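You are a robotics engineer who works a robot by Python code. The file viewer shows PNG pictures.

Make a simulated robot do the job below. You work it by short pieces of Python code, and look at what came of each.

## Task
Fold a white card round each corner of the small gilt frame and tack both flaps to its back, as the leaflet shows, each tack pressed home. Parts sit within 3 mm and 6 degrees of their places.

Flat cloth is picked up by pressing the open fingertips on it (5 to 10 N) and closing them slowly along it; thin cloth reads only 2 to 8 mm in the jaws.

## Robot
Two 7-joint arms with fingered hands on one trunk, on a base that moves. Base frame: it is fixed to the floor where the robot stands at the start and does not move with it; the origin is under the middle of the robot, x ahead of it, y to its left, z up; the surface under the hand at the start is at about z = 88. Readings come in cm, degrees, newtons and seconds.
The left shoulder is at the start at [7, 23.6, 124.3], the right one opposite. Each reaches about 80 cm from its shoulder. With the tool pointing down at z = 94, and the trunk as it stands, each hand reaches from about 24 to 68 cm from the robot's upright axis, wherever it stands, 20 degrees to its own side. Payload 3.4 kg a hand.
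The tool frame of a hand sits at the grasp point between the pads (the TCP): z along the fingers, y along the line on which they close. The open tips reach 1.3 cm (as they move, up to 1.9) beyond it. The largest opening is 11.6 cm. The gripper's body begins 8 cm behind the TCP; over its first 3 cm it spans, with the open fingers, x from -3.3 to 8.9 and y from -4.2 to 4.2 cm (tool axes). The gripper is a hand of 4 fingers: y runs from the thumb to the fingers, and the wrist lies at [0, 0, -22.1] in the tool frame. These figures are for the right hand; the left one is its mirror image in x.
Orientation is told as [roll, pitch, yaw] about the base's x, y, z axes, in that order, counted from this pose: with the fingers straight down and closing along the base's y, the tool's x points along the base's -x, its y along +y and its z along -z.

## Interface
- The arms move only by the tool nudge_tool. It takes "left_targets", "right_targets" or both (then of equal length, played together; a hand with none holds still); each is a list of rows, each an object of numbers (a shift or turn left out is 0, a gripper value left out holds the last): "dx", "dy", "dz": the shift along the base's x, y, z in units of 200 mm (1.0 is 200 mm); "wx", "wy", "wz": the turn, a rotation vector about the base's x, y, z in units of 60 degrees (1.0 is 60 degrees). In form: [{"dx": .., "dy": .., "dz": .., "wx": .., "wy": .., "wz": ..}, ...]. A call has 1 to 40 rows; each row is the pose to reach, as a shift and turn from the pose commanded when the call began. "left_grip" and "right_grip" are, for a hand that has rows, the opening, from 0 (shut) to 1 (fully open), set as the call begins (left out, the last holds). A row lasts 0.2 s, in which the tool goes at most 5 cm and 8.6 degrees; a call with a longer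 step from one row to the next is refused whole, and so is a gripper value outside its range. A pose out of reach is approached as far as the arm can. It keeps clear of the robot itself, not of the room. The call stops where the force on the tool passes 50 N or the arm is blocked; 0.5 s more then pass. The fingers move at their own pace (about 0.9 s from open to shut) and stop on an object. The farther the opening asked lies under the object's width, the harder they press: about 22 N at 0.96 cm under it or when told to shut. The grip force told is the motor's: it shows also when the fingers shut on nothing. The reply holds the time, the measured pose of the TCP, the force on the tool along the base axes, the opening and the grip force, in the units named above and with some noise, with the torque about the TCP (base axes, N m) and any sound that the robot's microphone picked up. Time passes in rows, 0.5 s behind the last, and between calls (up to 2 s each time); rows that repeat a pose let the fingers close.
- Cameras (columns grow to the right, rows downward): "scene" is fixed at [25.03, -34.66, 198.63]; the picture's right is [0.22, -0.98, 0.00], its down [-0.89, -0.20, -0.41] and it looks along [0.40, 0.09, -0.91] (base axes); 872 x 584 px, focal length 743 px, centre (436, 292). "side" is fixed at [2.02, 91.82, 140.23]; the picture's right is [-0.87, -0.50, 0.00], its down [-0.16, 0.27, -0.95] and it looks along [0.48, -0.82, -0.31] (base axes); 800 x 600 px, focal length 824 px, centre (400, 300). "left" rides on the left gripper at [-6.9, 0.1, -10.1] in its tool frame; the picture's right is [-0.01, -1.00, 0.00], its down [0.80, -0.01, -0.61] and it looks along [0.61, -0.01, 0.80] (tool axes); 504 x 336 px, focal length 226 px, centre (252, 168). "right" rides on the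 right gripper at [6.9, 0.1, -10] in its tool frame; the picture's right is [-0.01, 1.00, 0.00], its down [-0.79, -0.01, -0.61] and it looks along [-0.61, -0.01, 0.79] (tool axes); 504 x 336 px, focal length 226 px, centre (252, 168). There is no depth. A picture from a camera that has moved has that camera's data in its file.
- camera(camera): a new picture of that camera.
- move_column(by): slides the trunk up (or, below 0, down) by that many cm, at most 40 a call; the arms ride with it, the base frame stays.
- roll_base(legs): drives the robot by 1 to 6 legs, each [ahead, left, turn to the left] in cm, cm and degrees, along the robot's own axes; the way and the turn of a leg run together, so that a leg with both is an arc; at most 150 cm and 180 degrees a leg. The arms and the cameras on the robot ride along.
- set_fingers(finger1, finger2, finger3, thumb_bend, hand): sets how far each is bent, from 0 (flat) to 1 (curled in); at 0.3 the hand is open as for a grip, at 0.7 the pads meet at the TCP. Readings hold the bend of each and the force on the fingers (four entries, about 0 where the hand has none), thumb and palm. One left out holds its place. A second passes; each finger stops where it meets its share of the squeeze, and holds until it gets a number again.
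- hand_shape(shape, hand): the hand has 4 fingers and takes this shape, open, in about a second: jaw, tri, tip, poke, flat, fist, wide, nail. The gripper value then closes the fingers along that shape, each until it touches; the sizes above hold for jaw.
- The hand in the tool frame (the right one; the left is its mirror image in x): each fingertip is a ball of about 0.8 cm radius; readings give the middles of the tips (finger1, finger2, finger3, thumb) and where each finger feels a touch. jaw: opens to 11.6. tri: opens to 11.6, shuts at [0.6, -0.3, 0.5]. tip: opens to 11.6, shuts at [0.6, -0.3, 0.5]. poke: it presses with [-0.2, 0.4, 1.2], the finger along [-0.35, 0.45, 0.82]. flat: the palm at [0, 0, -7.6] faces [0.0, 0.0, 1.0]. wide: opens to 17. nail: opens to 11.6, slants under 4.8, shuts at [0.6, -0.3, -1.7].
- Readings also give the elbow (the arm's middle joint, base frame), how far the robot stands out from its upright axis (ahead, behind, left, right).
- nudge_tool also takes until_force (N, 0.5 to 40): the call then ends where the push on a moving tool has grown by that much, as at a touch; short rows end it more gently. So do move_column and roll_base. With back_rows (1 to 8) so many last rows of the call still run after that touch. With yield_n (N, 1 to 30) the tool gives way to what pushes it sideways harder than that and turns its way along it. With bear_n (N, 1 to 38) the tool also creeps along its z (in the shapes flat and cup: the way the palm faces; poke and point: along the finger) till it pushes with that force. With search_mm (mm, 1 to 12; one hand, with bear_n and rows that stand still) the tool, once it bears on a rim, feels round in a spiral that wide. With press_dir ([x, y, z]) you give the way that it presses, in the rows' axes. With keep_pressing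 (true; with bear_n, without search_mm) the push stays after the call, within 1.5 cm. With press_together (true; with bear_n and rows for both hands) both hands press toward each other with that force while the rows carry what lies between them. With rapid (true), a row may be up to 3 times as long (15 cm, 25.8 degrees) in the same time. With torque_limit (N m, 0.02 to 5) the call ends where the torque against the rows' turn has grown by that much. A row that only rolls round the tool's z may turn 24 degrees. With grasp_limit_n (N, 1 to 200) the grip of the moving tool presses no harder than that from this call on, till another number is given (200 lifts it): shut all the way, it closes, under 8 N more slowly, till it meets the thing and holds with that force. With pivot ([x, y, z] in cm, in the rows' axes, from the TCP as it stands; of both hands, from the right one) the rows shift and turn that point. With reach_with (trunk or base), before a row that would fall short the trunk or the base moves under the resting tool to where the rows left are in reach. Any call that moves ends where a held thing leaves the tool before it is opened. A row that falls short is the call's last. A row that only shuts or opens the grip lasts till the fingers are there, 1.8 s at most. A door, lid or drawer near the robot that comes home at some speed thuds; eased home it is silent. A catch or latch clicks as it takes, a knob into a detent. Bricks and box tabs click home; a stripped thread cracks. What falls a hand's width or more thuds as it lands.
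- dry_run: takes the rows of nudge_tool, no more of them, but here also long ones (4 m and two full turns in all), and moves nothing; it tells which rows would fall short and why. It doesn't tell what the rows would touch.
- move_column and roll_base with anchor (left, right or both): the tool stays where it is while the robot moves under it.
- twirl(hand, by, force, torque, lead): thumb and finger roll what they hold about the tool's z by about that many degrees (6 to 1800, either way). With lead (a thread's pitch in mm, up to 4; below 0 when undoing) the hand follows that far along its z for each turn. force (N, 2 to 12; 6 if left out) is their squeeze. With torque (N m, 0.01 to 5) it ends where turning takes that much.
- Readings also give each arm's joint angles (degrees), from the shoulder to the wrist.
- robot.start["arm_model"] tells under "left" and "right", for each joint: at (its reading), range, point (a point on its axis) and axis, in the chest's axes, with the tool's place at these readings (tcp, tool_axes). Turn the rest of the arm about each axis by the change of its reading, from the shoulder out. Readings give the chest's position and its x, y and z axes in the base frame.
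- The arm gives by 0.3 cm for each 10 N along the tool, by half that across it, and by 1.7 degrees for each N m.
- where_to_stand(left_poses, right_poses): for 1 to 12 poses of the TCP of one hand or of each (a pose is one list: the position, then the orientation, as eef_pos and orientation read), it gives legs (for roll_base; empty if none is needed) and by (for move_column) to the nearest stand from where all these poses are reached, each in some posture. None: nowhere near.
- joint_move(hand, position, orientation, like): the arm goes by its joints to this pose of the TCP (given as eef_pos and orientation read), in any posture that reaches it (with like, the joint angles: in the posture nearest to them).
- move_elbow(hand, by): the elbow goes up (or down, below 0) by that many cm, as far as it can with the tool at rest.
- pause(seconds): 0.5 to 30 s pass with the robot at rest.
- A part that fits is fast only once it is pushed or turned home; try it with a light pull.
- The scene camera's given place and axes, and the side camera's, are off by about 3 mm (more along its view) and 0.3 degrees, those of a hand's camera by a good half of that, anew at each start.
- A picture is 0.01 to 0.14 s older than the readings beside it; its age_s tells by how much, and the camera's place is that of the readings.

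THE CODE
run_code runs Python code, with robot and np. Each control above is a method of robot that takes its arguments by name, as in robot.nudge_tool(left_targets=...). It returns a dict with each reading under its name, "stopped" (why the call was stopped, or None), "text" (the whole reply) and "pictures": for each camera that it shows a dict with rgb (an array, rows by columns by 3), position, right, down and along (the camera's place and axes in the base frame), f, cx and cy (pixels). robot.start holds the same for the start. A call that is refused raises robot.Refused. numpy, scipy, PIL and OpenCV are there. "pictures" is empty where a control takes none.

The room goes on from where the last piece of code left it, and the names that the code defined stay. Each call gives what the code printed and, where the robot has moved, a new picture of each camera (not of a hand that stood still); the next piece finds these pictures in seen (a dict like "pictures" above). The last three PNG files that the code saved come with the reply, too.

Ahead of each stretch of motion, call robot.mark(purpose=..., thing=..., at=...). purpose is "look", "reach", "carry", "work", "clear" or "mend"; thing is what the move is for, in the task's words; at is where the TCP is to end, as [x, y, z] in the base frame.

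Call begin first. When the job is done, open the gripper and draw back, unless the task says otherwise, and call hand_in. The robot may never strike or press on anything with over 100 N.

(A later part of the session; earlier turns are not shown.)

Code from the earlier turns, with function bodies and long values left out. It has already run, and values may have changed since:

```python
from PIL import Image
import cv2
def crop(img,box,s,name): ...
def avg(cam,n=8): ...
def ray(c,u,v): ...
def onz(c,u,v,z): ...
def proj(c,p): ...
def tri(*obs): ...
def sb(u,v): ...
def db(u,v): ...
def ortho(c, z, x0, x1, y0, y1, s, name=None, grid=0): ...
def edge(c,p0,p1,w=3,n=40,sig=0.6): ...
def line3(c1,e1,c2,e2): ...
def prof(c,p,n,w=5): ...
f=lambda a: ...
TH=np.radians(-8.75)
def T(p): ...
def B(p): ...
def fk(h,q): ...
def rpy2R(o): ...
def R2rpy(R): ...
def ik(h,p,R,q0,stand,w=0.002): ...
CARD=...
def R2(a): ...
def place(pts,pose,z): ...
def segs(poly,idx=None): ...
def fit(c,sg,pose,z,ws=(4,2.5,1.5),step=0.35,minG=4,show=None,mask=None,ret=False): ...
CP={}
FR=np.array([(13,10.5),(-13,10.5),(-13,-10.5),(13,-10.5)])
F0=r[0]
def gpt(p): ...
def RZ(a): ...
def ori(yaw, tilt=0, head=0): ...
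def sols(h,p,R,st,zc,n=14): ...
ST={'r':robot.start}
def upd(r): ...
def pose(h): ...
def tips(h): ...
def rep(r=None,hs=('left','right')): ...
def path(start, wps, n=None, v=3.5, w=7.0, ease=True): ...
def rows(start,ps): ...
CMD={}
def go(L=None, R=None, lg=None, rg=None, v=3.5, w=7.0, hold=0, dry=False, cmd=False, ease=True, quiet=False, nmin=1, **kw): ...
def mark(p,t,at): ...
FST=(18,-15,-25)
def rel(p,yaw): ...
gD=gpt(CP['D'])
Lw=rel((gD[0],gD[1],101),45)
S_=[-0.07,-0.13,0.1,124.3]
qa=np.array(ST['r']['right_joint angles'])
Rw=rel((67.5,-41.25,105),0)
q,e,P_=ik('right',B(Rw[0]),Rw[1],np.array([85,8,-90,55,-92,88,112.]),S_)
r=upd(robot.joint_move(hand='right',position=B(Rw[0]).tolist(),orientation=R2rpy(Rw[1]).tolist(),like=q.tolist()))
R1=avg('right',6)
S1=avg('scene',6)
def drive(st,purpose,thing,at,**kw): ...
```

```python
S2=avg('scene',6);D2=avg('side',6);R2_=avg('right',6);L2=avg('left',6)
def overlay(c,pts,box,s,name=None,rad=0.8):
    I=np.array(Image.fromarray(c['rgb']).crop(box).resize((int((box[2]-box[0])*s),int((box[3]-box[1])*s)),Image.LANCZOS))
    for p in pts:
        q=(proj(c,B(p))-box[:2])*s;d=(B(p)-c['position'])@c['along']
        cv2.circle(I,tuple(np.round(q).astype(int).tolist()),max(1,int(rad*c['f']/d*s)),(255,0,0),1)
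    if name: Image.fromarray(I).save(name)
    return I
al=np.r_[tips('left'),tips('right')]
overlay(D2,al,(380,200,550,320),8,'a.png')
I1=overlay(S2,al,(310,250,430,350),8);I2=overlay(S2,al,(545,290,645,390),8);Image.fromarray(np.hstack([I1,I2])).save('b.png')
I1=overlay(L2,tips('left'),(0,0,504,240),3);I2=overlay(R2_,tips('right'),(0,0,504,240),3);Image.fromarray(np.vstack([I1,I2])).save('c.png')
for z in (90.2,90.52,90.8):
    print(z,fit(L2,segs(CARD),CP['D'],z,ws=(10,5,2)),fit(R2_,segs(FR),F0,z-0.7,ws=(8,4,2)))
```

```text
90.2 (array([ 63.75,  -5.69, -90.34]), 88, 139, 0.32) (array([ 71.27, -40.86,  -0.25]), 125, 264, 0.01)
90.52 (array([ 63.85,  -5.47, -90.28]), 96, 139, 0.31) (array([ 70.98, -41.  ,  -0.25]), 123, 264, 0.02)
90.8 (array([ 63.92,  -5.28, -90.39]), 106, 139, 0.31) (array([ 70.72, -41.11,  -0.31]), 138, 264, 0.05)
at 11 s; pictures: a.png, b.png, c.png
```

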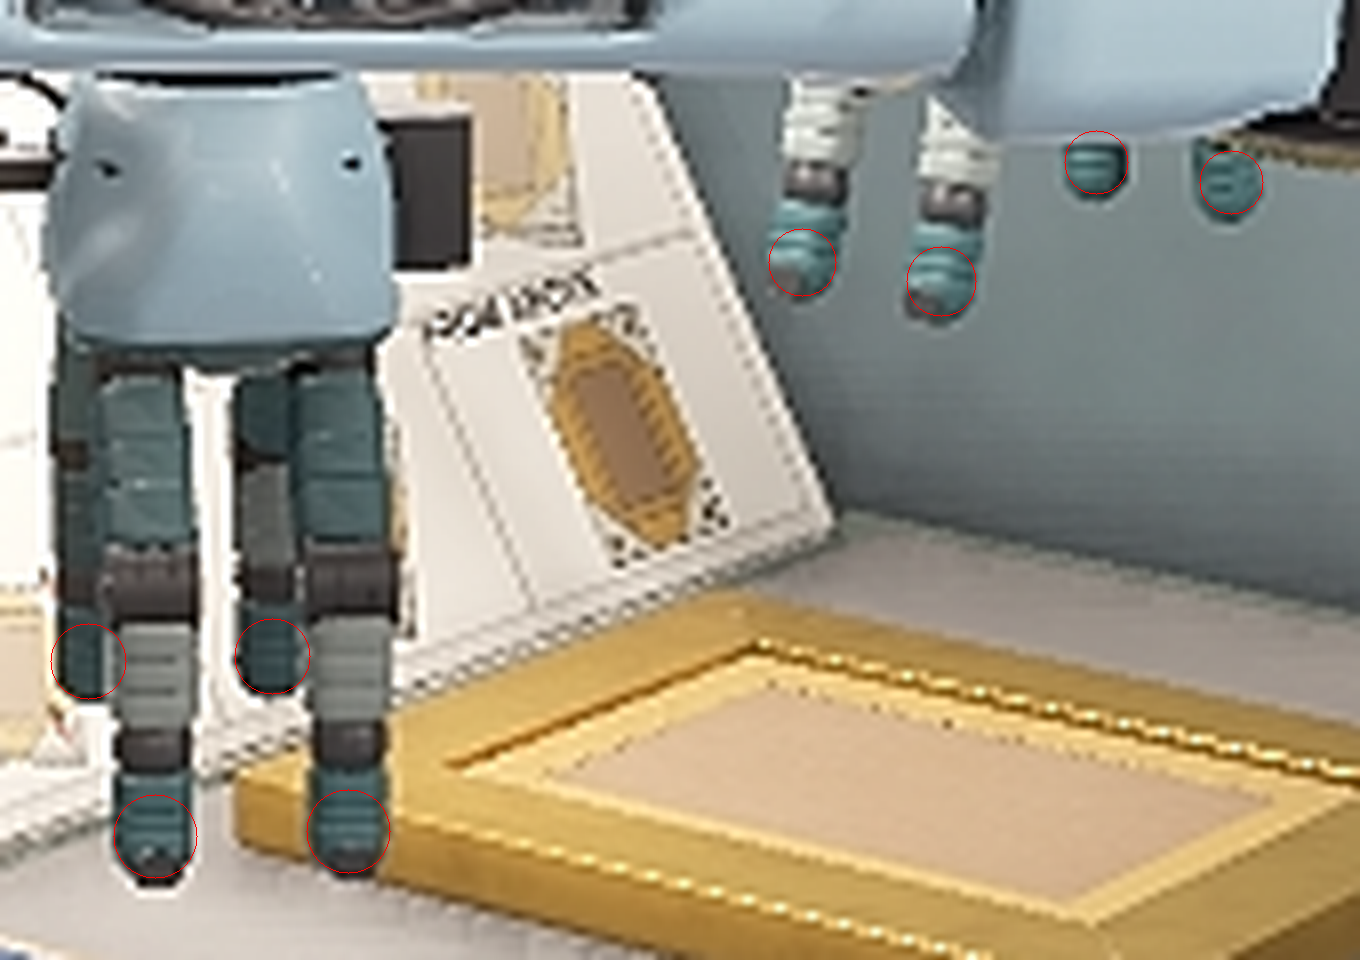

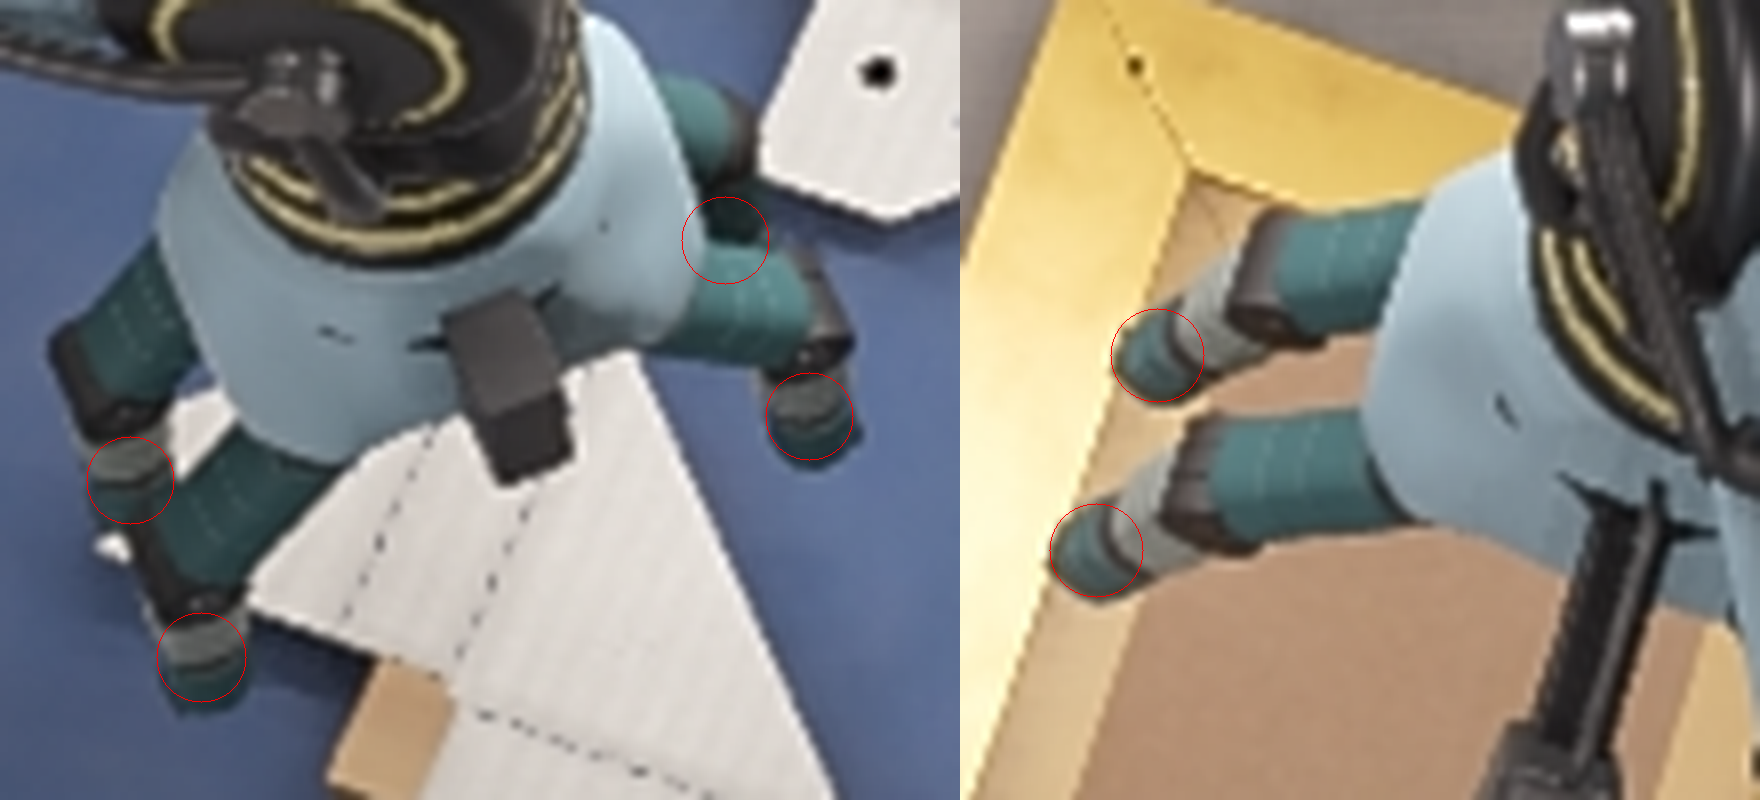

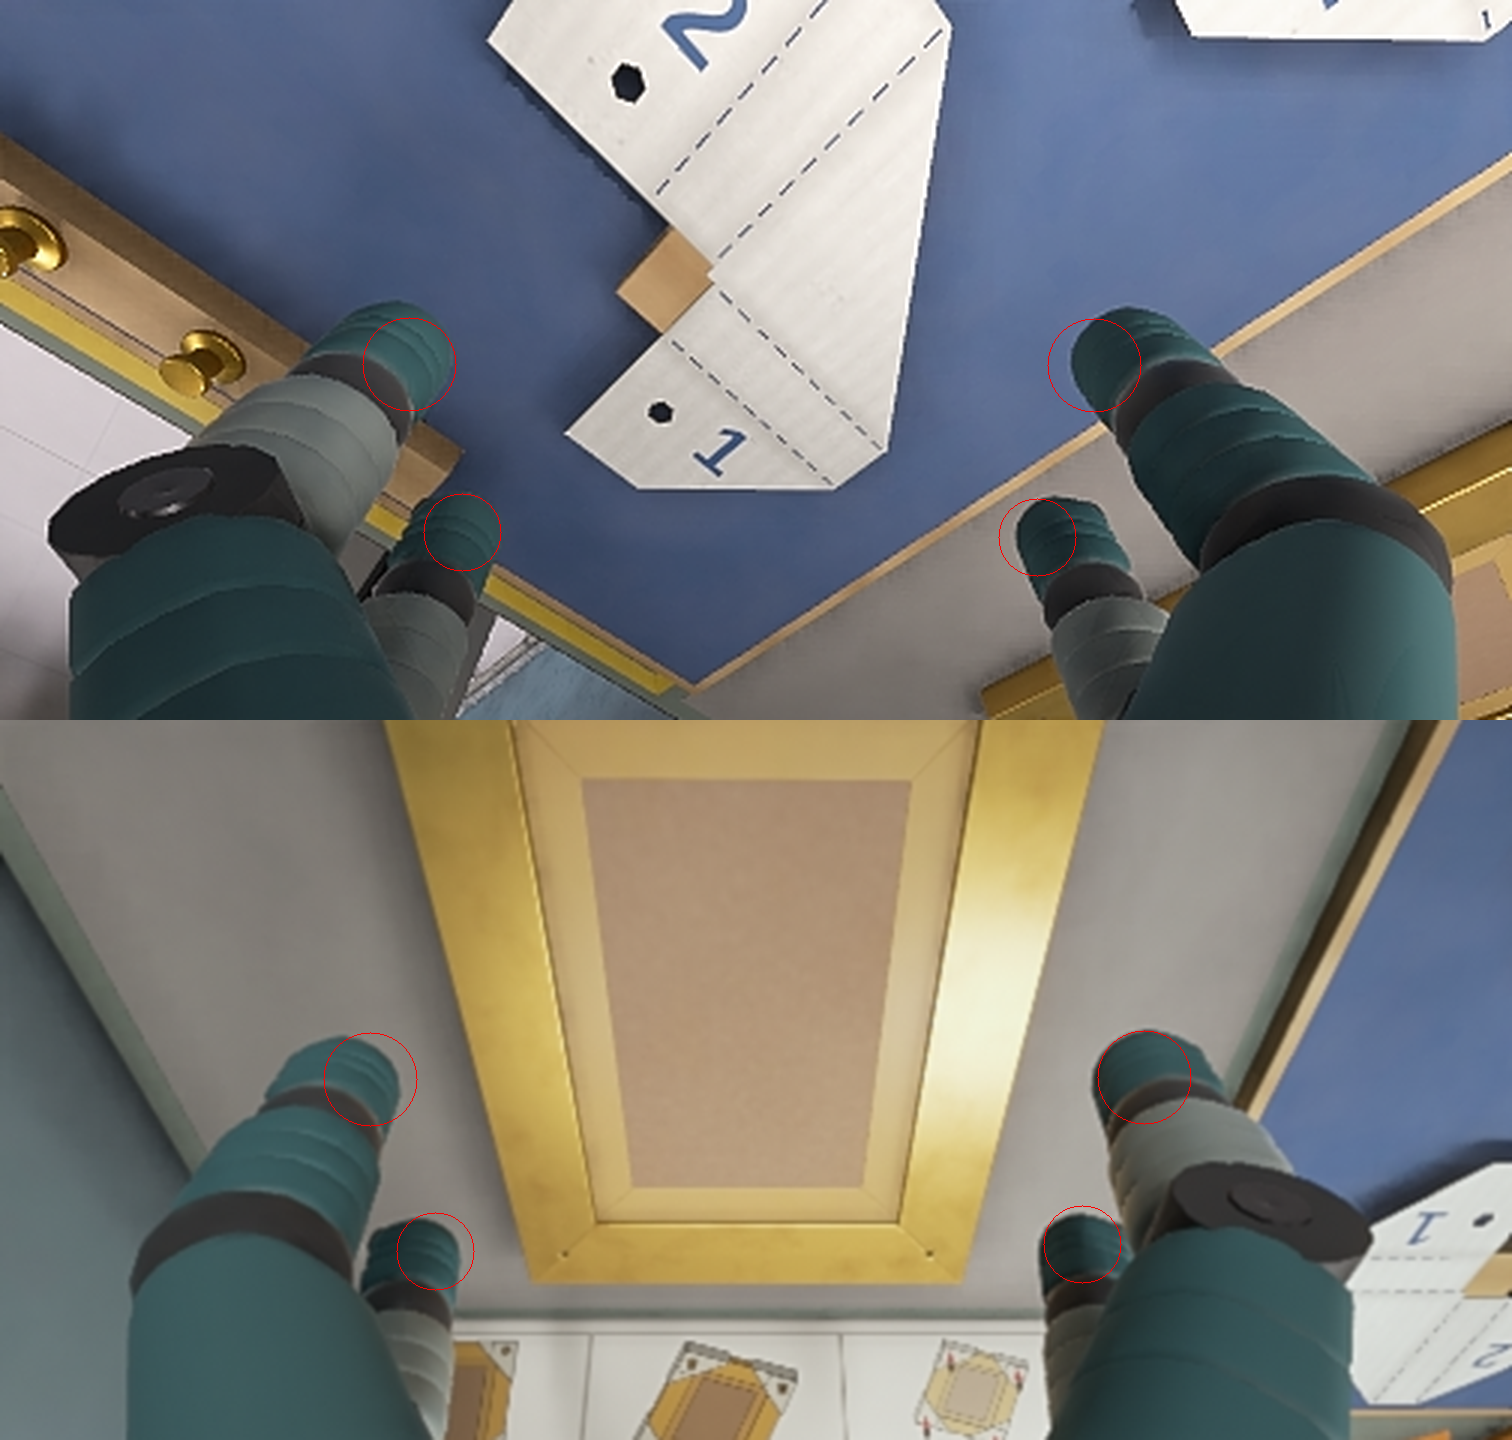

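```python
DX=np.array([0.17,0,0])
for k in CP: CP[k]=CP[k]+DX
F0=F0+DX
e=edge(S1,(420,509),(590,572),2.5);print('edge',[T(onz(S1,*q,87.6)) for q in e[:2]])
gD=gpt(CP['D']);gD[2]=90.85
mark('reach','white card',gD)
go([((gD[0],gD[1],95),ori(45)),(gD,ori(45))],[((68,-41.25,95),ori(0)),((68,-41.25,92.0),ori(0))],rg=9.6,v=2.5);
print(tips('left'))
```

```text
edge [array([ 42.9 , -22.85,  87.6 ]), array([ 43.78, -48.19,  87.6 ])]
t 13.4 stopped None base [15.67, -17.33, -33.2] chest z 124.0 []
left T [65.08 -6.79 90.91] rpy [ 0.1 -0.1 45.2] F [-0.5  0.2  0.3] w 10.04 gf 0.1 ff [0.0, 0.0, 0.0, 0.0, 0.0, 0.0] elbow [ 55.9  21.  121.6] q [81.0, 69.1, -100.7, 119.8, -102.8, 75.3, 32.6]
right T [ 67.94 -41.34  92.16] rpy [-0.3 -0.2  0.1] F [ 0.9 -0.2 -0.3] w 9.59 gf 0.0 ff [0.0, 0.0, 0.0, 0.0, 0.1, 0.0] elbow [ 39.1 -50.9 119.2] q [80.8, 7.2, -93.7, 55.9, -95.2, 80.6, 114.8]
[[ 62.29  -1.41  90.42]
 [ 59.66  -3.99  90.41]
 [ 67.89 -12.2   90.37]
 [ 70.54  -9.48  90.4 ]]
at 13 s; pictures: scene, right, left, side
```

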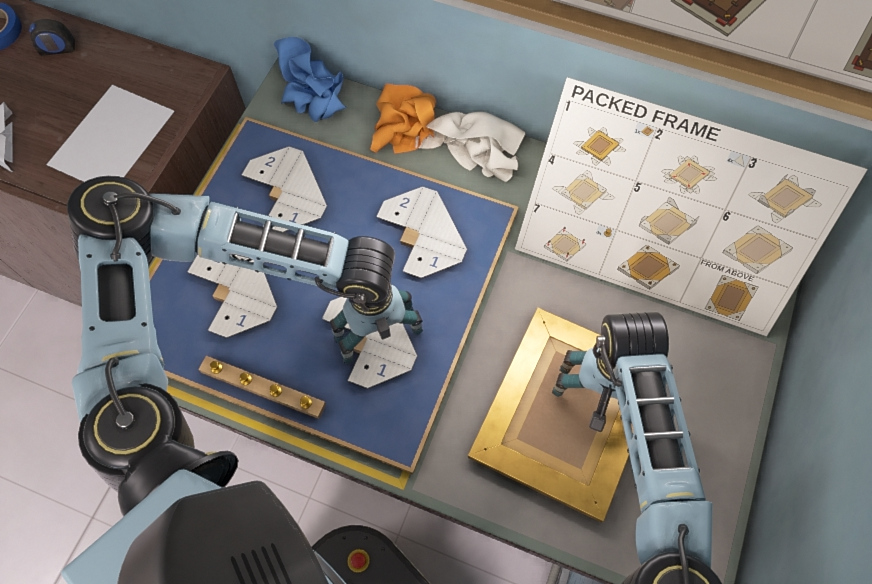

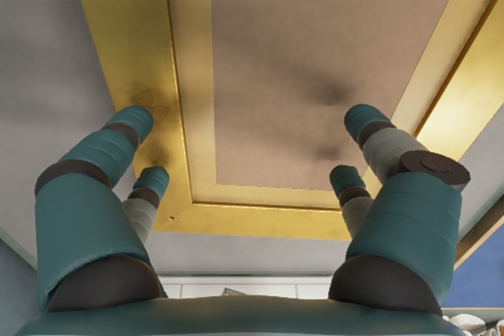

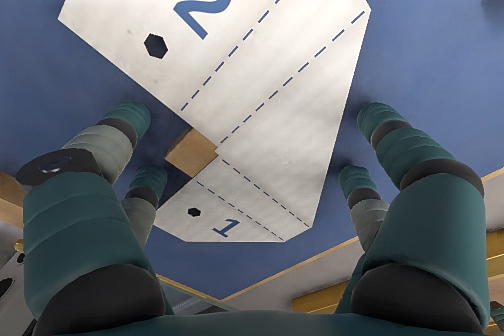

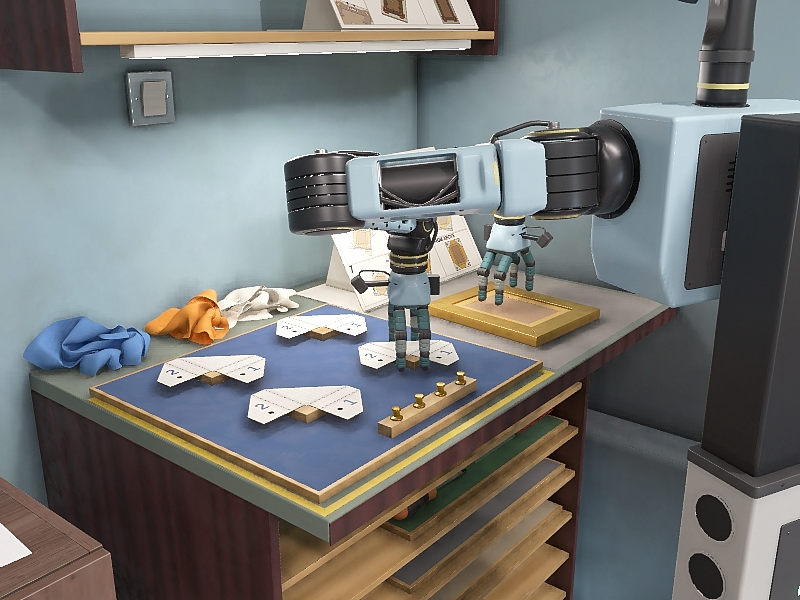

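```python
print(ST['r']['text'])
S3=avg('scene',6);D3=avg('side',6);R3=avg('right',6);L3=avg('left',6)
cs=[T(onz(S3,*q,89.82))[:2] for q in [(538.5,307.5),(468.5,456),(601,520)]];print(cs)
c0=(cs[0]+cs[2])/2;a0=np.degrees(np.arctan2(*(cs[0]-cs[1])[::-1]))
r=fit(S3,segs(FR),[*c0,a0],89.82,ws=(3,1.5,1),show='a.png');print(r);F1=r[0]+DX
print(fit(D3,segs(FR),F1,89.82,ws=(1.5,1)))
overlay(D3,np.r_[tips('left'),tips('right')],(350,250,620,390),5,'b.png')
print(fit(L3,segs(CARD),CP['D'],90.58,ws=(12,6,3),show='c.png'))
```

```text
clock: 13.4
left_eef_pos: [63.29, -16.61, 90.91]
left_orientation: [0.1, -0.1, 36.4]
left_wrist_force: [-0.5, 0.3, 0.3]
left_torque: [0.01, -0.03, 0.03]
left_gripper_width: 10.04
left_finger_force: 0.1
left_shape: jaw
left_bend: [0.36, 0.36, 0.36, 0.36]
left_finger forces: [0.0, 0.0, 0.0, 0.0, 0.0, 0.0]
left_fingertips: [[-1.84, 5.77, 0.5], [1.84, 5.81, 0.51], [1.86, -5.81, 0.53], [-1.94, -5.77, 0.5]]
left_joint angles: [81.0, 69.1, -100.7, 119.8, -102.8, 75.3, 32.6]
left_elbow: [58.4, 12.28, 121.58]
right_eef_pos: [60.86, -51.19, 92.16]
right_orientation: [-0.3, -0.2, -8.7]
right_wrist_force: [0.9, -0.3, -0.3]
right_torque: [0.02, 0.07, -0.04]
right_gripper_width: 9.59
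right_finger_force: 0.0
right_shape: jaw
right_bend: [0.37, 0.37, 0.37, 0.37]
right_finger forces: [0.0, 0.0, 0.0, 0.0, 0.1, 0.0]
right_fingertips: [[1.89, 5.53, 0.46], [-1.96, 5.55, 0.39], [-1.86, -5.63, 0.41], [1.89, -5.55, 0.46]]
right_joint angles: [80.8, 7.2, -93.7, 55.9, -95.2, 80.6, 114.8]
right_elbow: [30.89, -56.3, 119.23]
left joints allow a turn about the tool's z of: [200.0, -140.0]
right joints allow a turn about the tool's z of: [60.0, -280.0]
trunk travel left (down, up): [-74.7, 19.3]
robot x, y, heading: [15.67, -17.33, -33.2]
stands out: [61.7, 26.3, 55.0, 30.8]
chest position: [16.08, -17.63, 124.0]
chest axes: [[0.835, -0.5502, -0.003], [0.5502, 0.835, -0.001], [0.003, -0.0008, 1.0]]
[array([ 78.37, -28.92]), array([ 52.31, -26.79]), array([ 50.71, -47.31])]
(array([ 64.45, -38.22,  -4.62]), 227, 264, 0.18)
(array([ 64.79, -38.22,  -4.79]), 250, 264, 0.14)
(array([ 63.7 ,  -5.65, -89.88]), 90, 139, 0.2)
at 13 s; pictures: a.png, b.png, c.png
```

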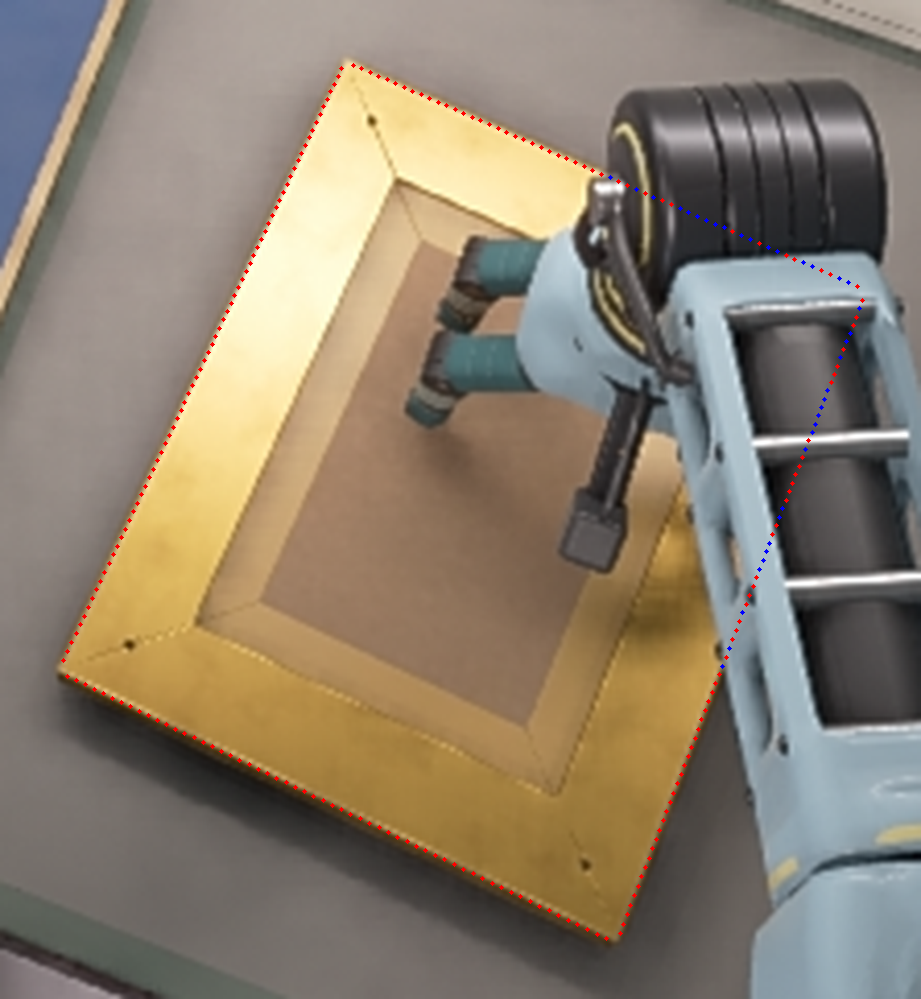

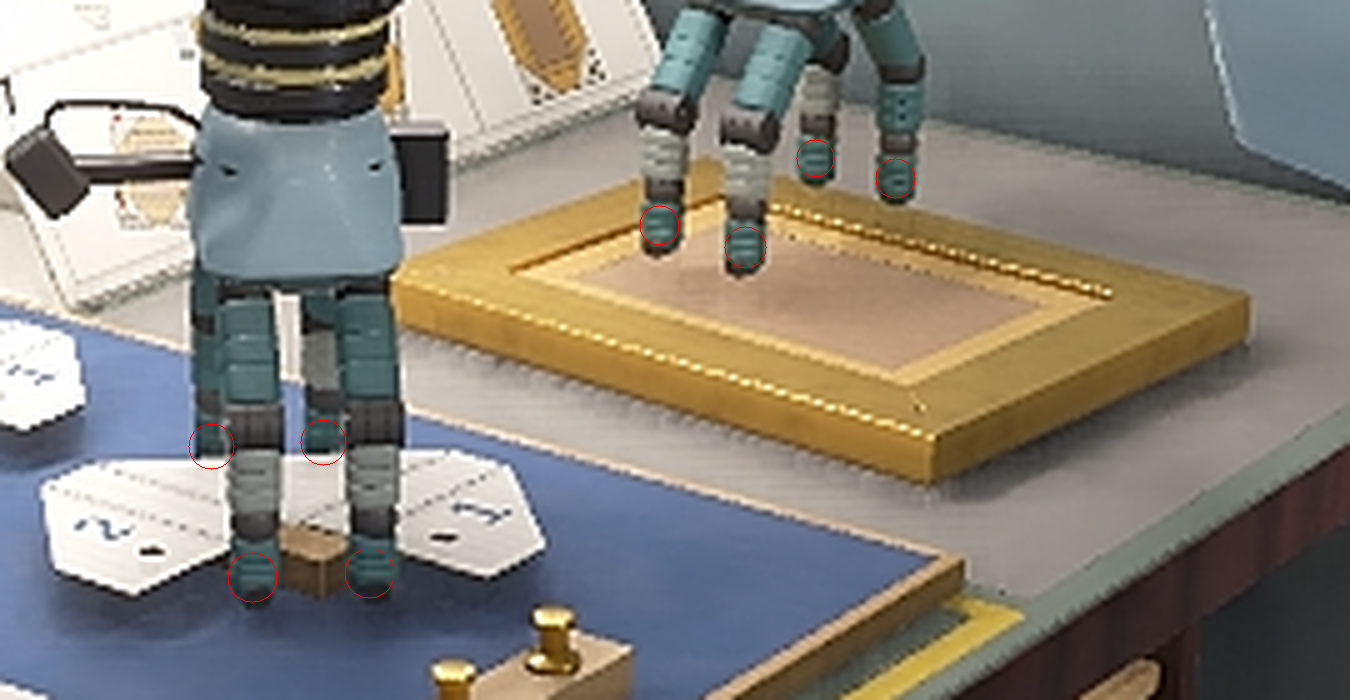

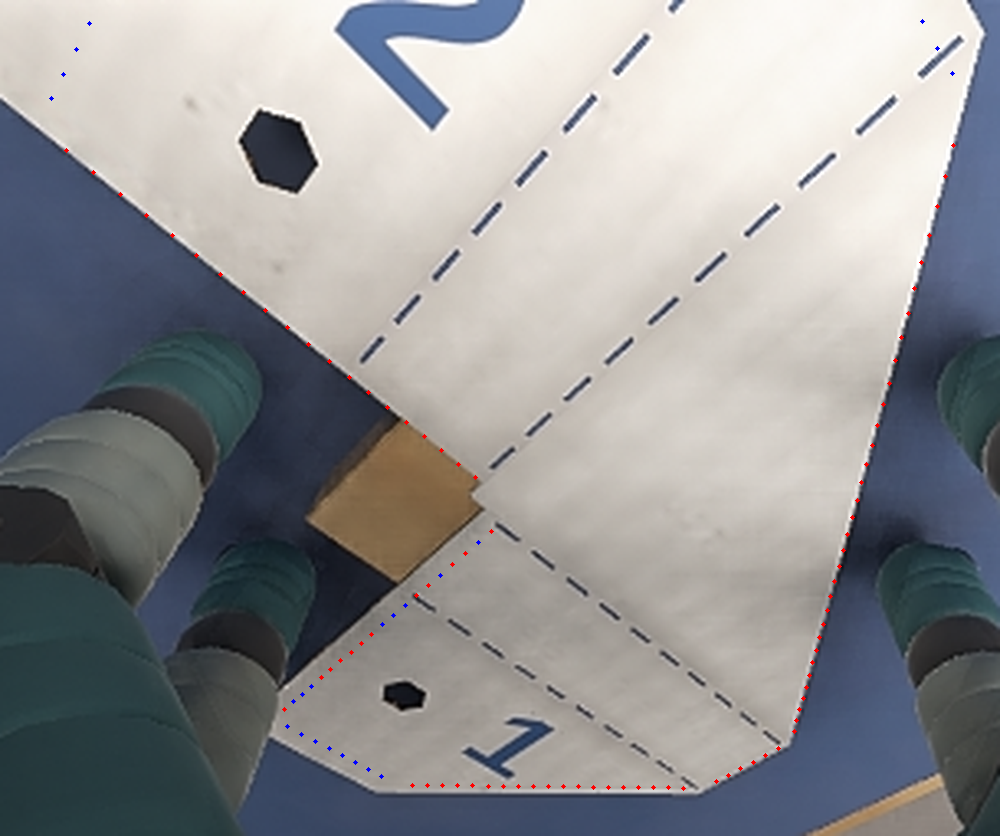

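```python
mark('reach','gilt frame',(F1[0],F1[1],90.6))
go(None,[((F1[0],F1[1],91.6),ori(F1[2]))],v=2.0)
go(None,[((F1[0],F1[1],90.1),ori(F1[2]))],v=0.35,ease=False,until_force=2.5,cmd=True)
print(tips('right'))
mark('reach','white card',gD)
go([(T(pose('left')[0]),None)],lg=6.8,grasp_limit_n=2.5,hold=6)
print(tips('left'))
```

```text
t 14.9 stopped None base [15.67, -17.33, -33.2] chest z 124.0 []
right T [ 64.4  -38.04  91.65] rpy [ 0.3 -0.1 -4.6] F [-0.2 -0.3 -0.2] w 9.59 gf 0.0 ff [0.0, 0.0, 0.0, 0.1, 0.1, 0.0] elbow [ 38.1 -52.8 119. ] q [80.2, 11.7, -94.6, 70.3, -96.8, 80.3, 129.5]
t 16.2 stopped stopped in row 4 (right hand): the force on the tool changed by as much as was asked; the commanded pose now lies on the row's line, as far along as the tool got base [15.67, -17.33, -33.2] chest z 123.99 []
right T [ 64.48 -38.19  91.02] rpy [ 0.1 -0.  -4.4] F [-0.6  0.   0.6] w 9.6 gf 0.0 ff [0.0, 0.0, 0.2, 0.1, 0.5, 0.0] elbow [ 38.  -52.7 119.2] q [79.7, 11.4, -94.8, 69.7, -97.1, 79.9, 129.2]
clock: 16.2
[[ 63.02 -32.52  90.57]
 [ 66.86 -32.8   90.64]
 [ 65.95 -43.89  90.59]
 [ 62.16 -43.57  90.55]]
t 18.4 stopped None base [15.67, -17.33, -33.2] chest z 124.0 []
left T [65.08 -6.79 90.91] rpy [ 0.1 -0.1 45.2] F [ 0.5 -0.4  0. ] w 7.37 gf 2.5 ff [1.5, 1.6, 1.6, 0.0, 1.2, 0.0] elbow [ 55.9  21.  121.6] q [81.0, 69.0, -100.7, 119.8, -102.7, 75.3, 32.6]
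[[ 63.23  -2.21  90.4 ]
 [ 60.5   -4.94  90.47]
 [ 67.   -11.32  90.36]
 [ 69.57  -8.53  90.4 ]]
at 18 s; pictures: scene, right, left, side
```

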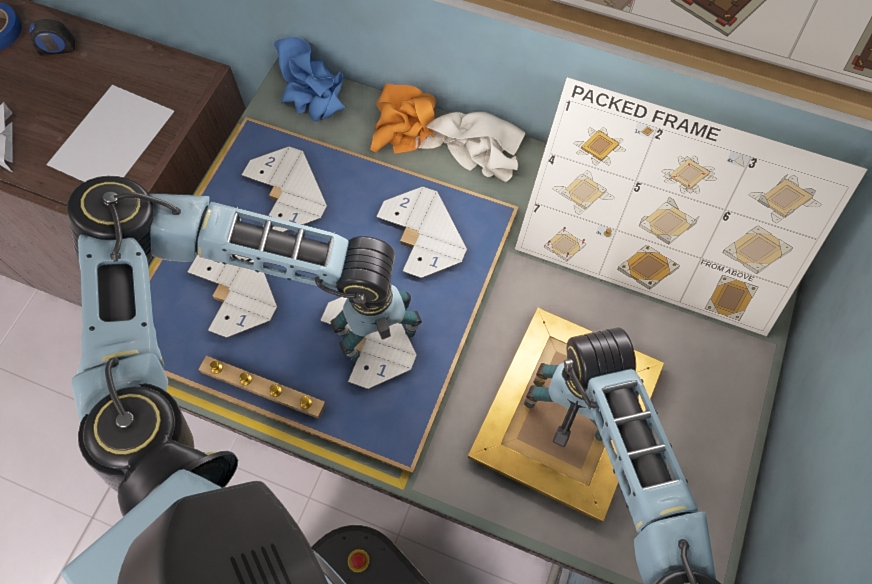

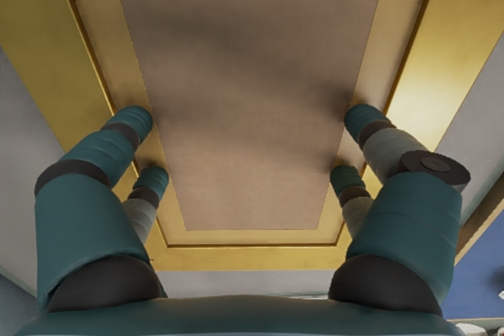

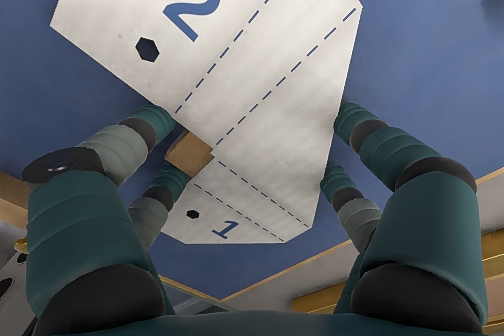

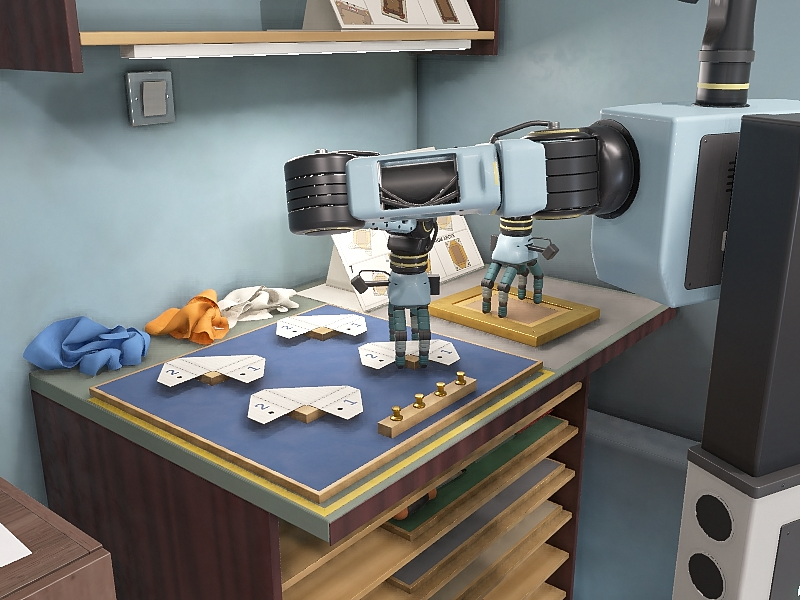

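```python
mark('reach','gilt frame',(F1[0],F1[1],91))
p=T(pose('right')[0])
r=go(None,[((F1[0],F1[1],p[2]-0.05),ori(F1[2]))],rg=11.6,hold=3)
print(r['text'][r['text'].find('right_eef'):]);print(tips('right'))
```

```text
t 19.8 stopped None base [15.67, -17.32, -33.2] chest z 123.98 []
right T [ 64.54 -38.01  91.16] rpy [ 0.4 -0.1 -4.6] F [-3.   2.7  3.8] w 11.59 gf 0.1 ff [7.3, 6.4, 5.8, 0.0, 10.2, 0.0] elbow [ 38.3 -52.7 118.8] q [79.7, 11.1, -94.8, 69.2, -97.0, 79.8, 128.9]
right_eef_pos: [58.01, -47.39, 91.16]
right_orientation: [0.4, -0.1, -13.4]
right_wrist_force: [-2.6, 3.1, 3.8]
right_mean force: [-1.55, 3.38, 3.86]
right_torque: [0.3, -0.06, -0.03]
right_gripper_width: 11.59
right_finger_force: 0.1
right_shape: jaw
right_bend: [0.33, 0.33, 0.32, 0.3]
right_finger forces: [7.3, 6.4, 5.8, 0.0, 10.2, 0.0]
right_fingertips: [[1.89, 6.05, 0.72], [-1.9, 6.13, 0.68], [-1.85, -6.24, 0.57], [1.86, -6.26, 0.56]]
right_touch: [[1.88, 6.76, 1.04], [-1.94, 6.75, 1.16], [-1.78, -6.86, 1.02], [1.85, -6.86, 0.93]]
right_joint angles: [79.7, 11.1, -94.8, 69.2, -97.0, 79.8, 128.9]
right_elbow: [29.84, -57.91, 118.79]
right joints allow a turn about the tool's z of: [40.0, -300.0]
trunk travel left (down, up): [-74.7, 19.3]
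robot x, y, heading: [15.67, -17.32, -33.2]
stands out: [56.8, 26.3, 55.0, 32.6]
chest position: [15.95, -17.44, 123.98]
chest axes: [[0.835, -0.5502, -0.0017], [0.5502, 0.835, -0.0014], [0.0021, 0.0002, 1.0]]
[[ 63.15 -31.83  90.48]
 [ 66.94 -32.05  90.53]
 [ 65.88 -44.38  90.55]
 [ 62.18 -44.1   90.55]]
at 20 s; pictures: scene, right, side
```

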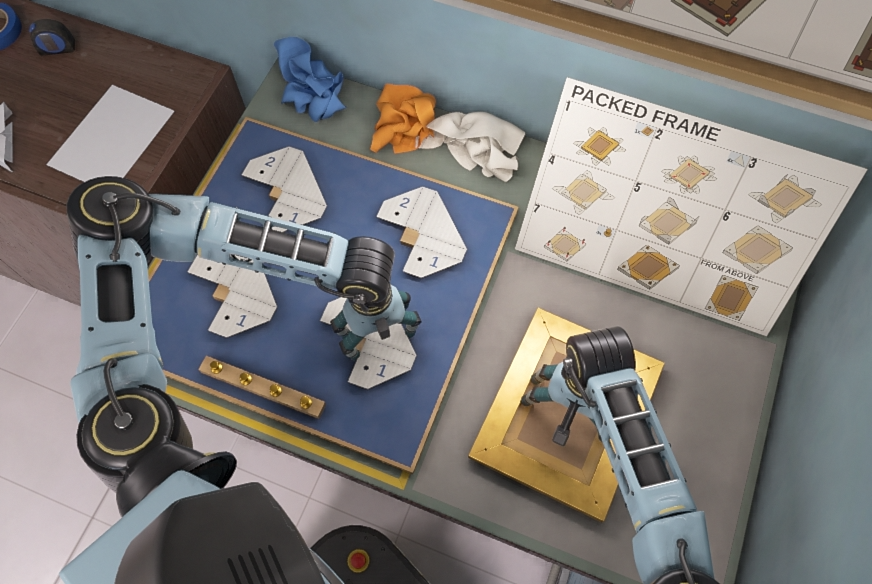

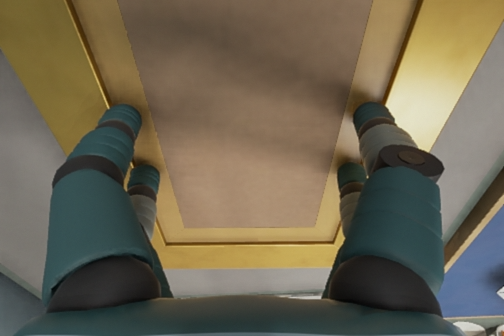

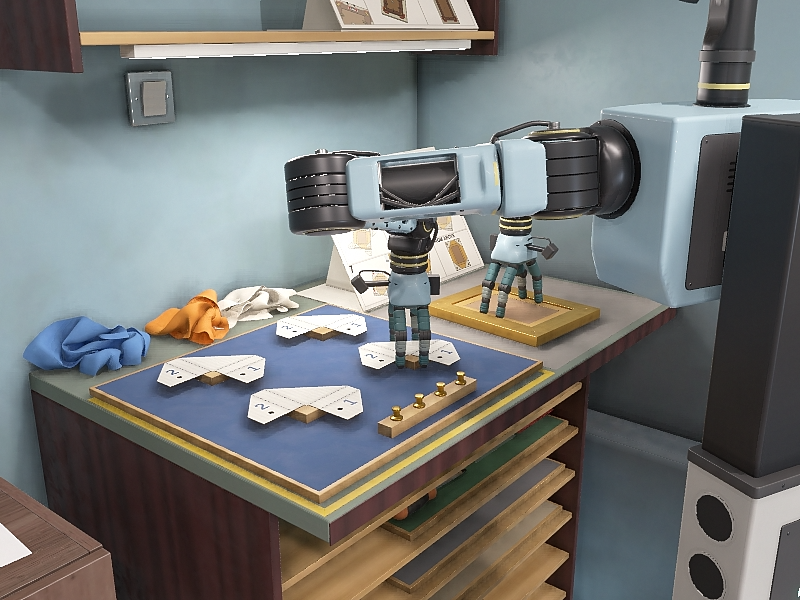

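```python
ZT=87.8;ZF=90.08
pL=T(pose('left')[0]);pR=T(pose('right')[0])
drop=np.array([47.3,-40.5,88.8]);Rd=ori(90,7,0)
Lw=[(pL+[0,0,4],ori(45)),((53,-30,95.5),ori(75,3,0)),(drop+[0,0,4],Rd)]
Rw=[((68.7,-41.5,pR[2]+0.0),ori(8))]
print(go(Lw+[(drop,Rd)],Rw,dry=True))
mark('carry','white card',drop)
go([(pL+[0,0,3],ori(45))],v=1.5)
print(ST['r']['left_finger forces'])
```

```text
every row is in reach
left fingertips at the last pose, as now bent (base frame): [[36.5, -44.8, 87.8], [36.0, -48.6, 87.8], [44.8, -49.9, 88.8], [45.3, -46.1, 88.8]]
right fingertips at the last pose, as now bent (base frame): [[59.9, -45.4, 90.2], [63.7, -45.5, 90.2], [63.5, -57.8, 90.4], [59.7, -57.7, 90.4]]
t 21.3 stopped None base [15.67, -17.33, -33.2] chest z 123.99 []
left T [65.08 -6.78 93.97] rpy [ 0.1 -0.1 45.2] F [-0.1 -0.4 -0.5] w 7.37 gf 2.6 ff [1.6, 1.6, 1.5, 0.1, 1.2, 0.0] elbow [ 55.5  21.5 122.7] q [83.6, 70.4, -98.0, 121.8, -99.5, 79.4, 32.3]
[1.6, 1.6, 1.5, 0.1, 1.2, 0.0]
at 21 s; pictures: scene, left, side
```

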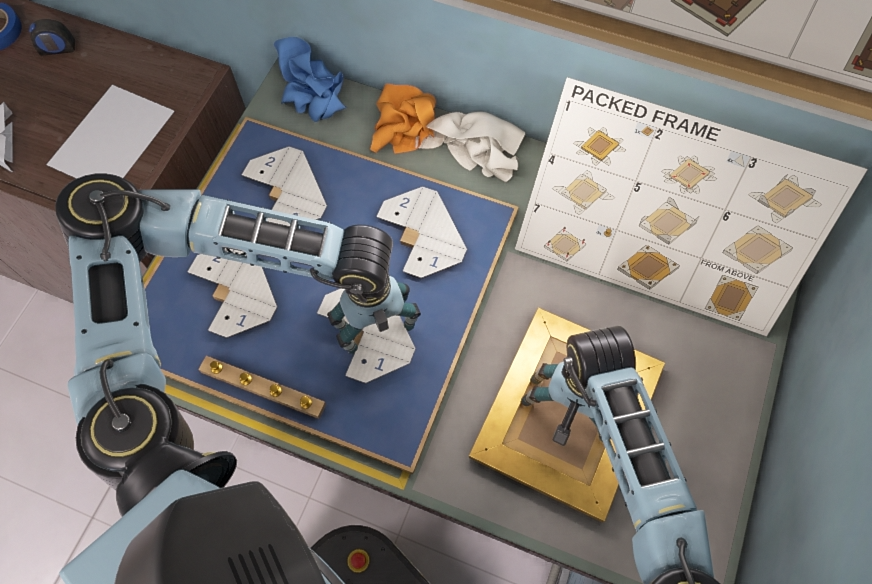

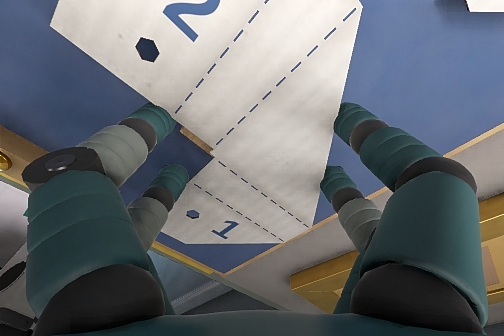

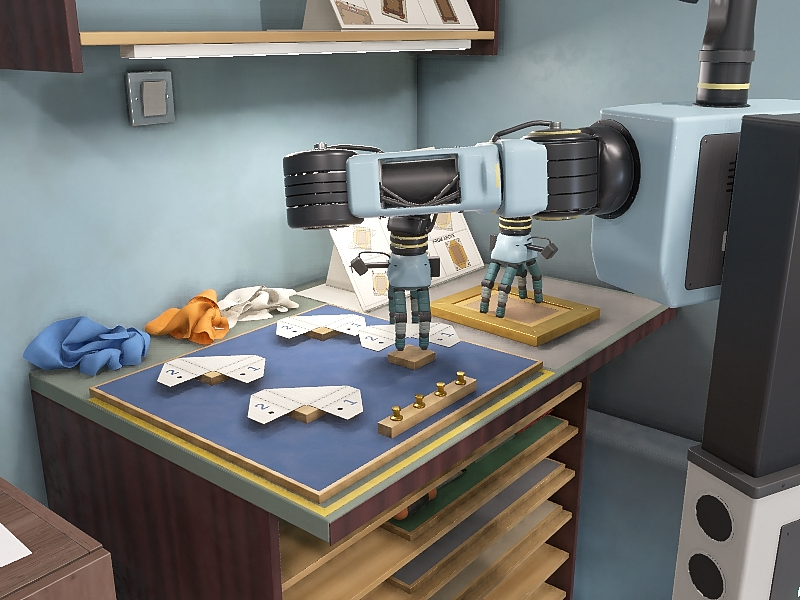

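```python
AW=-8.0;OW=np.array([44.7,-37.2])
drop=np.r_[OW+R2(AW)@[2.27,0],88.8];Rd=ori(90+AW,7,AW)
Lw=[((62,-12,95.5),ori(50)),((51,-30,95),ori(73,4,AW)),(drop+[0,0,3.2],Rd)]
Rw=[((68.7,-41.5,pR[2]+0.15),ori(8)),((68.7,-41.5,pR[2]+0.15),ori(8))]
print(go(Lw+[(drop,Rd)],Rw,dry=True))
mark('carry','white card',drop)
go(Lw,Rw);print(ST['r']['right_torque'])
```

```text
every row is in reach
left fingertips at the last pose, as now bent (base frame): [[37.0, -41.2, 87.7], [35.9, -44.9, 87.7], [44.5, -47.5, 88.8], [45.5, -43.8, 88.8]]
right fingertips at the last pose, as now bent (base frame): [[59.9, -45.4, 90.4], [63.7, -45.5, 90.5], [63.5, -57.8, 90.6], [59.7, -57.8, 90.5]]
t 25.4 stopped None base [15.67, -17.33, -33.2] chest z 124.06 []
left T [ 46.98 -37.72  91.91] rpy [-7.   0.1 81.7] F [-1.   0.  -0.3] w 7.31 gf 3.0 ff [1.5, 1.6, 1.2, 0.0, 1.2, 0.0] elbow [ 57.4 -10.  118. ] q [78.1, 0.0, -97.7, 95.4, -109.2, 86.3, 113.8]
right T [ 68.72 -41.73  91.31] rpy [ 0.1 -0.4  7.6] F [-2.5  0.   4.8] w 11.6 gf 0.1 ff [22.0, 24.1, 21.7, 0.0, 23.6, 0.1] elbow [ 39.4 -50.  118.9] q [79.8, 4.5, -93.6, 49.6, -94.9, 79.6, 103.7]
[0.4, -0.3, -0.07]
at 25 s; pictures: scene, right, left, side
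```

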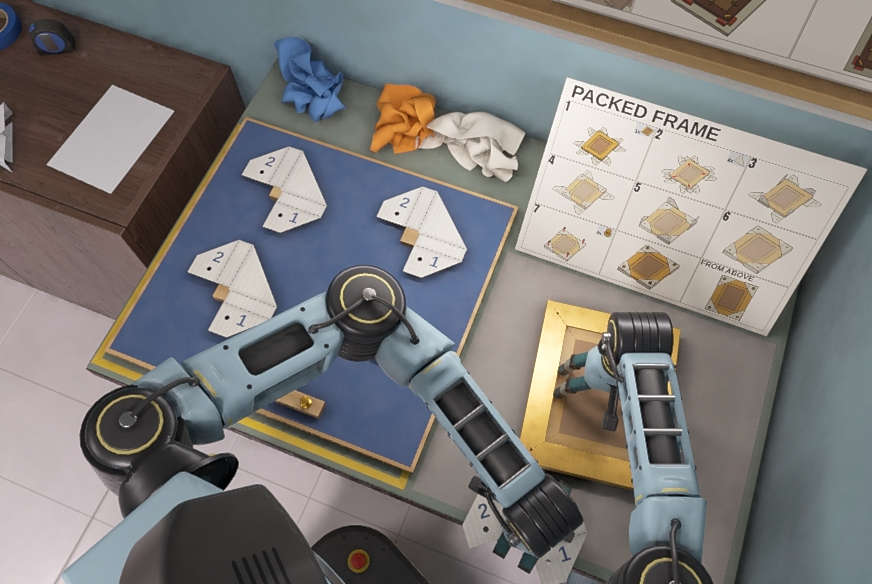

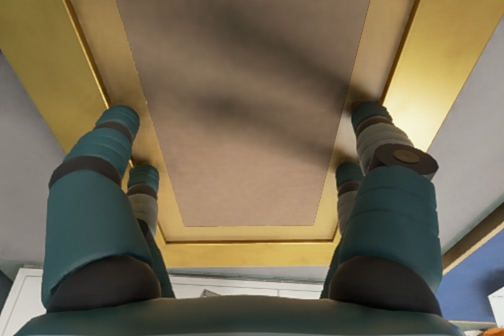

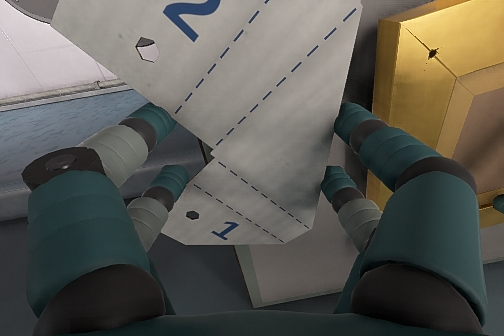

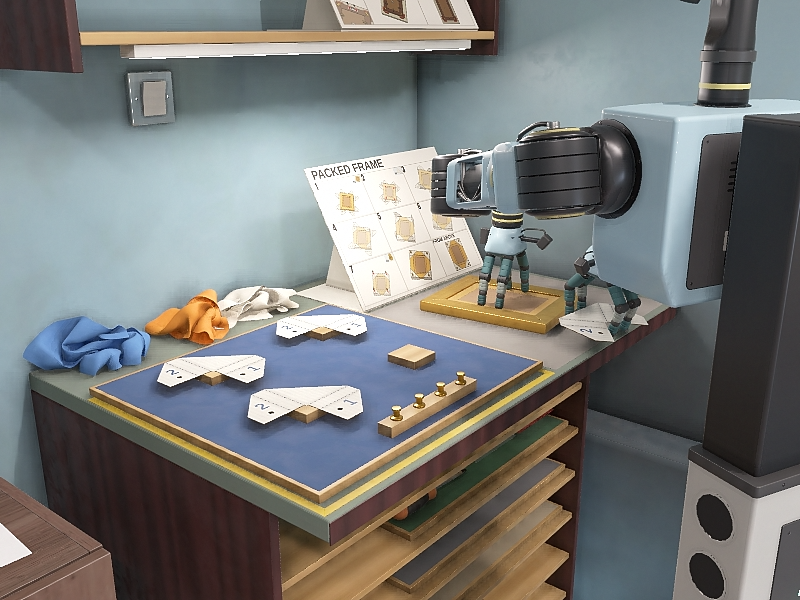

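```python
print(ST['r']['right_fingertips'],ST['r']['right_touch'])
go([(drop+[0,0,0.7],Rd)],[(T(pose('right')[0]),None)],rg=11.0,v=1.5)
print(ST['r']['right_fingertips'])
go([(drop+[0,0,-0.15],Rd)],v=0.3,ease=False,until_force=2.0,cmd=True)
rep(hs=['right']);print(tips('left'))
```

```text
[[1.91, 6.12, 0.75], [-1.88, 5.98, 0.79], [-1.84, -6.35, 0.71], [1.78, -6.29, 0.67]] [[2.25, 6.79, 1.16], [-1.89, 6.82, 1.31], [-1.77, -7.01, 1.24], [1.96, -7.05, 1.15]]
t 26.8 stopped stopped in row 4 (right hand): the held thing left the tool; the commanded pose is now the measured one base [15.67, -17.33, -33.2] chest z 123.99 []
left T [ 46.96 -37.54  90.1 ] rpy [-6.9  0.  82.4] F [-0.6  0.   0.8] w 7.31 gf 2.4 ff [1.7, 1.5, 1.3, 0.0, 1.3, 0.0] elbow [ 57.   -9.9 117.4] q [76.6, 0.0, -99.4, 94.5, -110.8, 84.7, 114.3]
right T [ 68.85 -41.71  91.2 ] rpy [ 0.1 -0.2  7.6] F [-0.  -1.  -2.7] w 10.93 gf 0.0 ff [3.2, 2.1, 3.8, 0.0, 0.6, 0.0] elbow [ 39.5 -49.6 119. ] q [79.9, 4.3, -93.7, 49.6, -95.0, 79.9, 103.7]
clock: 26.8
[[1.88, 6.26, 0.55], [-1.93, 6.29, 0.51], [-1.91, -6.25, 0.52], [1.82, -6.17, 0.53]]
t 28.2 stopped None base [15.67, -17.32, -33.2] chest z 124.05 []
left T [ 47.02 -37.5   88.77] rpy [-6.8 -0.1 81.8] F [0.7 0.2 0.6] w 7.3 gf 2.8 ff [2.0, 1.5, 1.3, 0.0, 1.1, 0.0] elbow [ 57.  -10.2 116.4] q [75.4, -0.3, -100.7, 93.3, -111.9, 83.3, 113.6]
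t 28.2 stopped None base [15.67, -17.32, -33.2] chest z 124.05 []
right T [ 68.81 -41.69  91.38] rpy [ 0.2 -0.3  7.6] F [-0.3 -0.2  0. ] w 10.87 gf 0.1 ff [0.0, 0.0, 0.0, 0.0, 0.0, 0.1] elbow [ 39.5 -49.6 118.9] q [80.0, 4.3, -93.6, 49.6, -94.9, 80.0, 103.7]
[[ 42.9  -34.94  87.72]
 [ 42.33 -38.76  87.79]
 [ 51.3  -40.    88.77]
 [ 51.69 -36.23  88.79]]
at 28 s; pictures: scene, right, left, side
```

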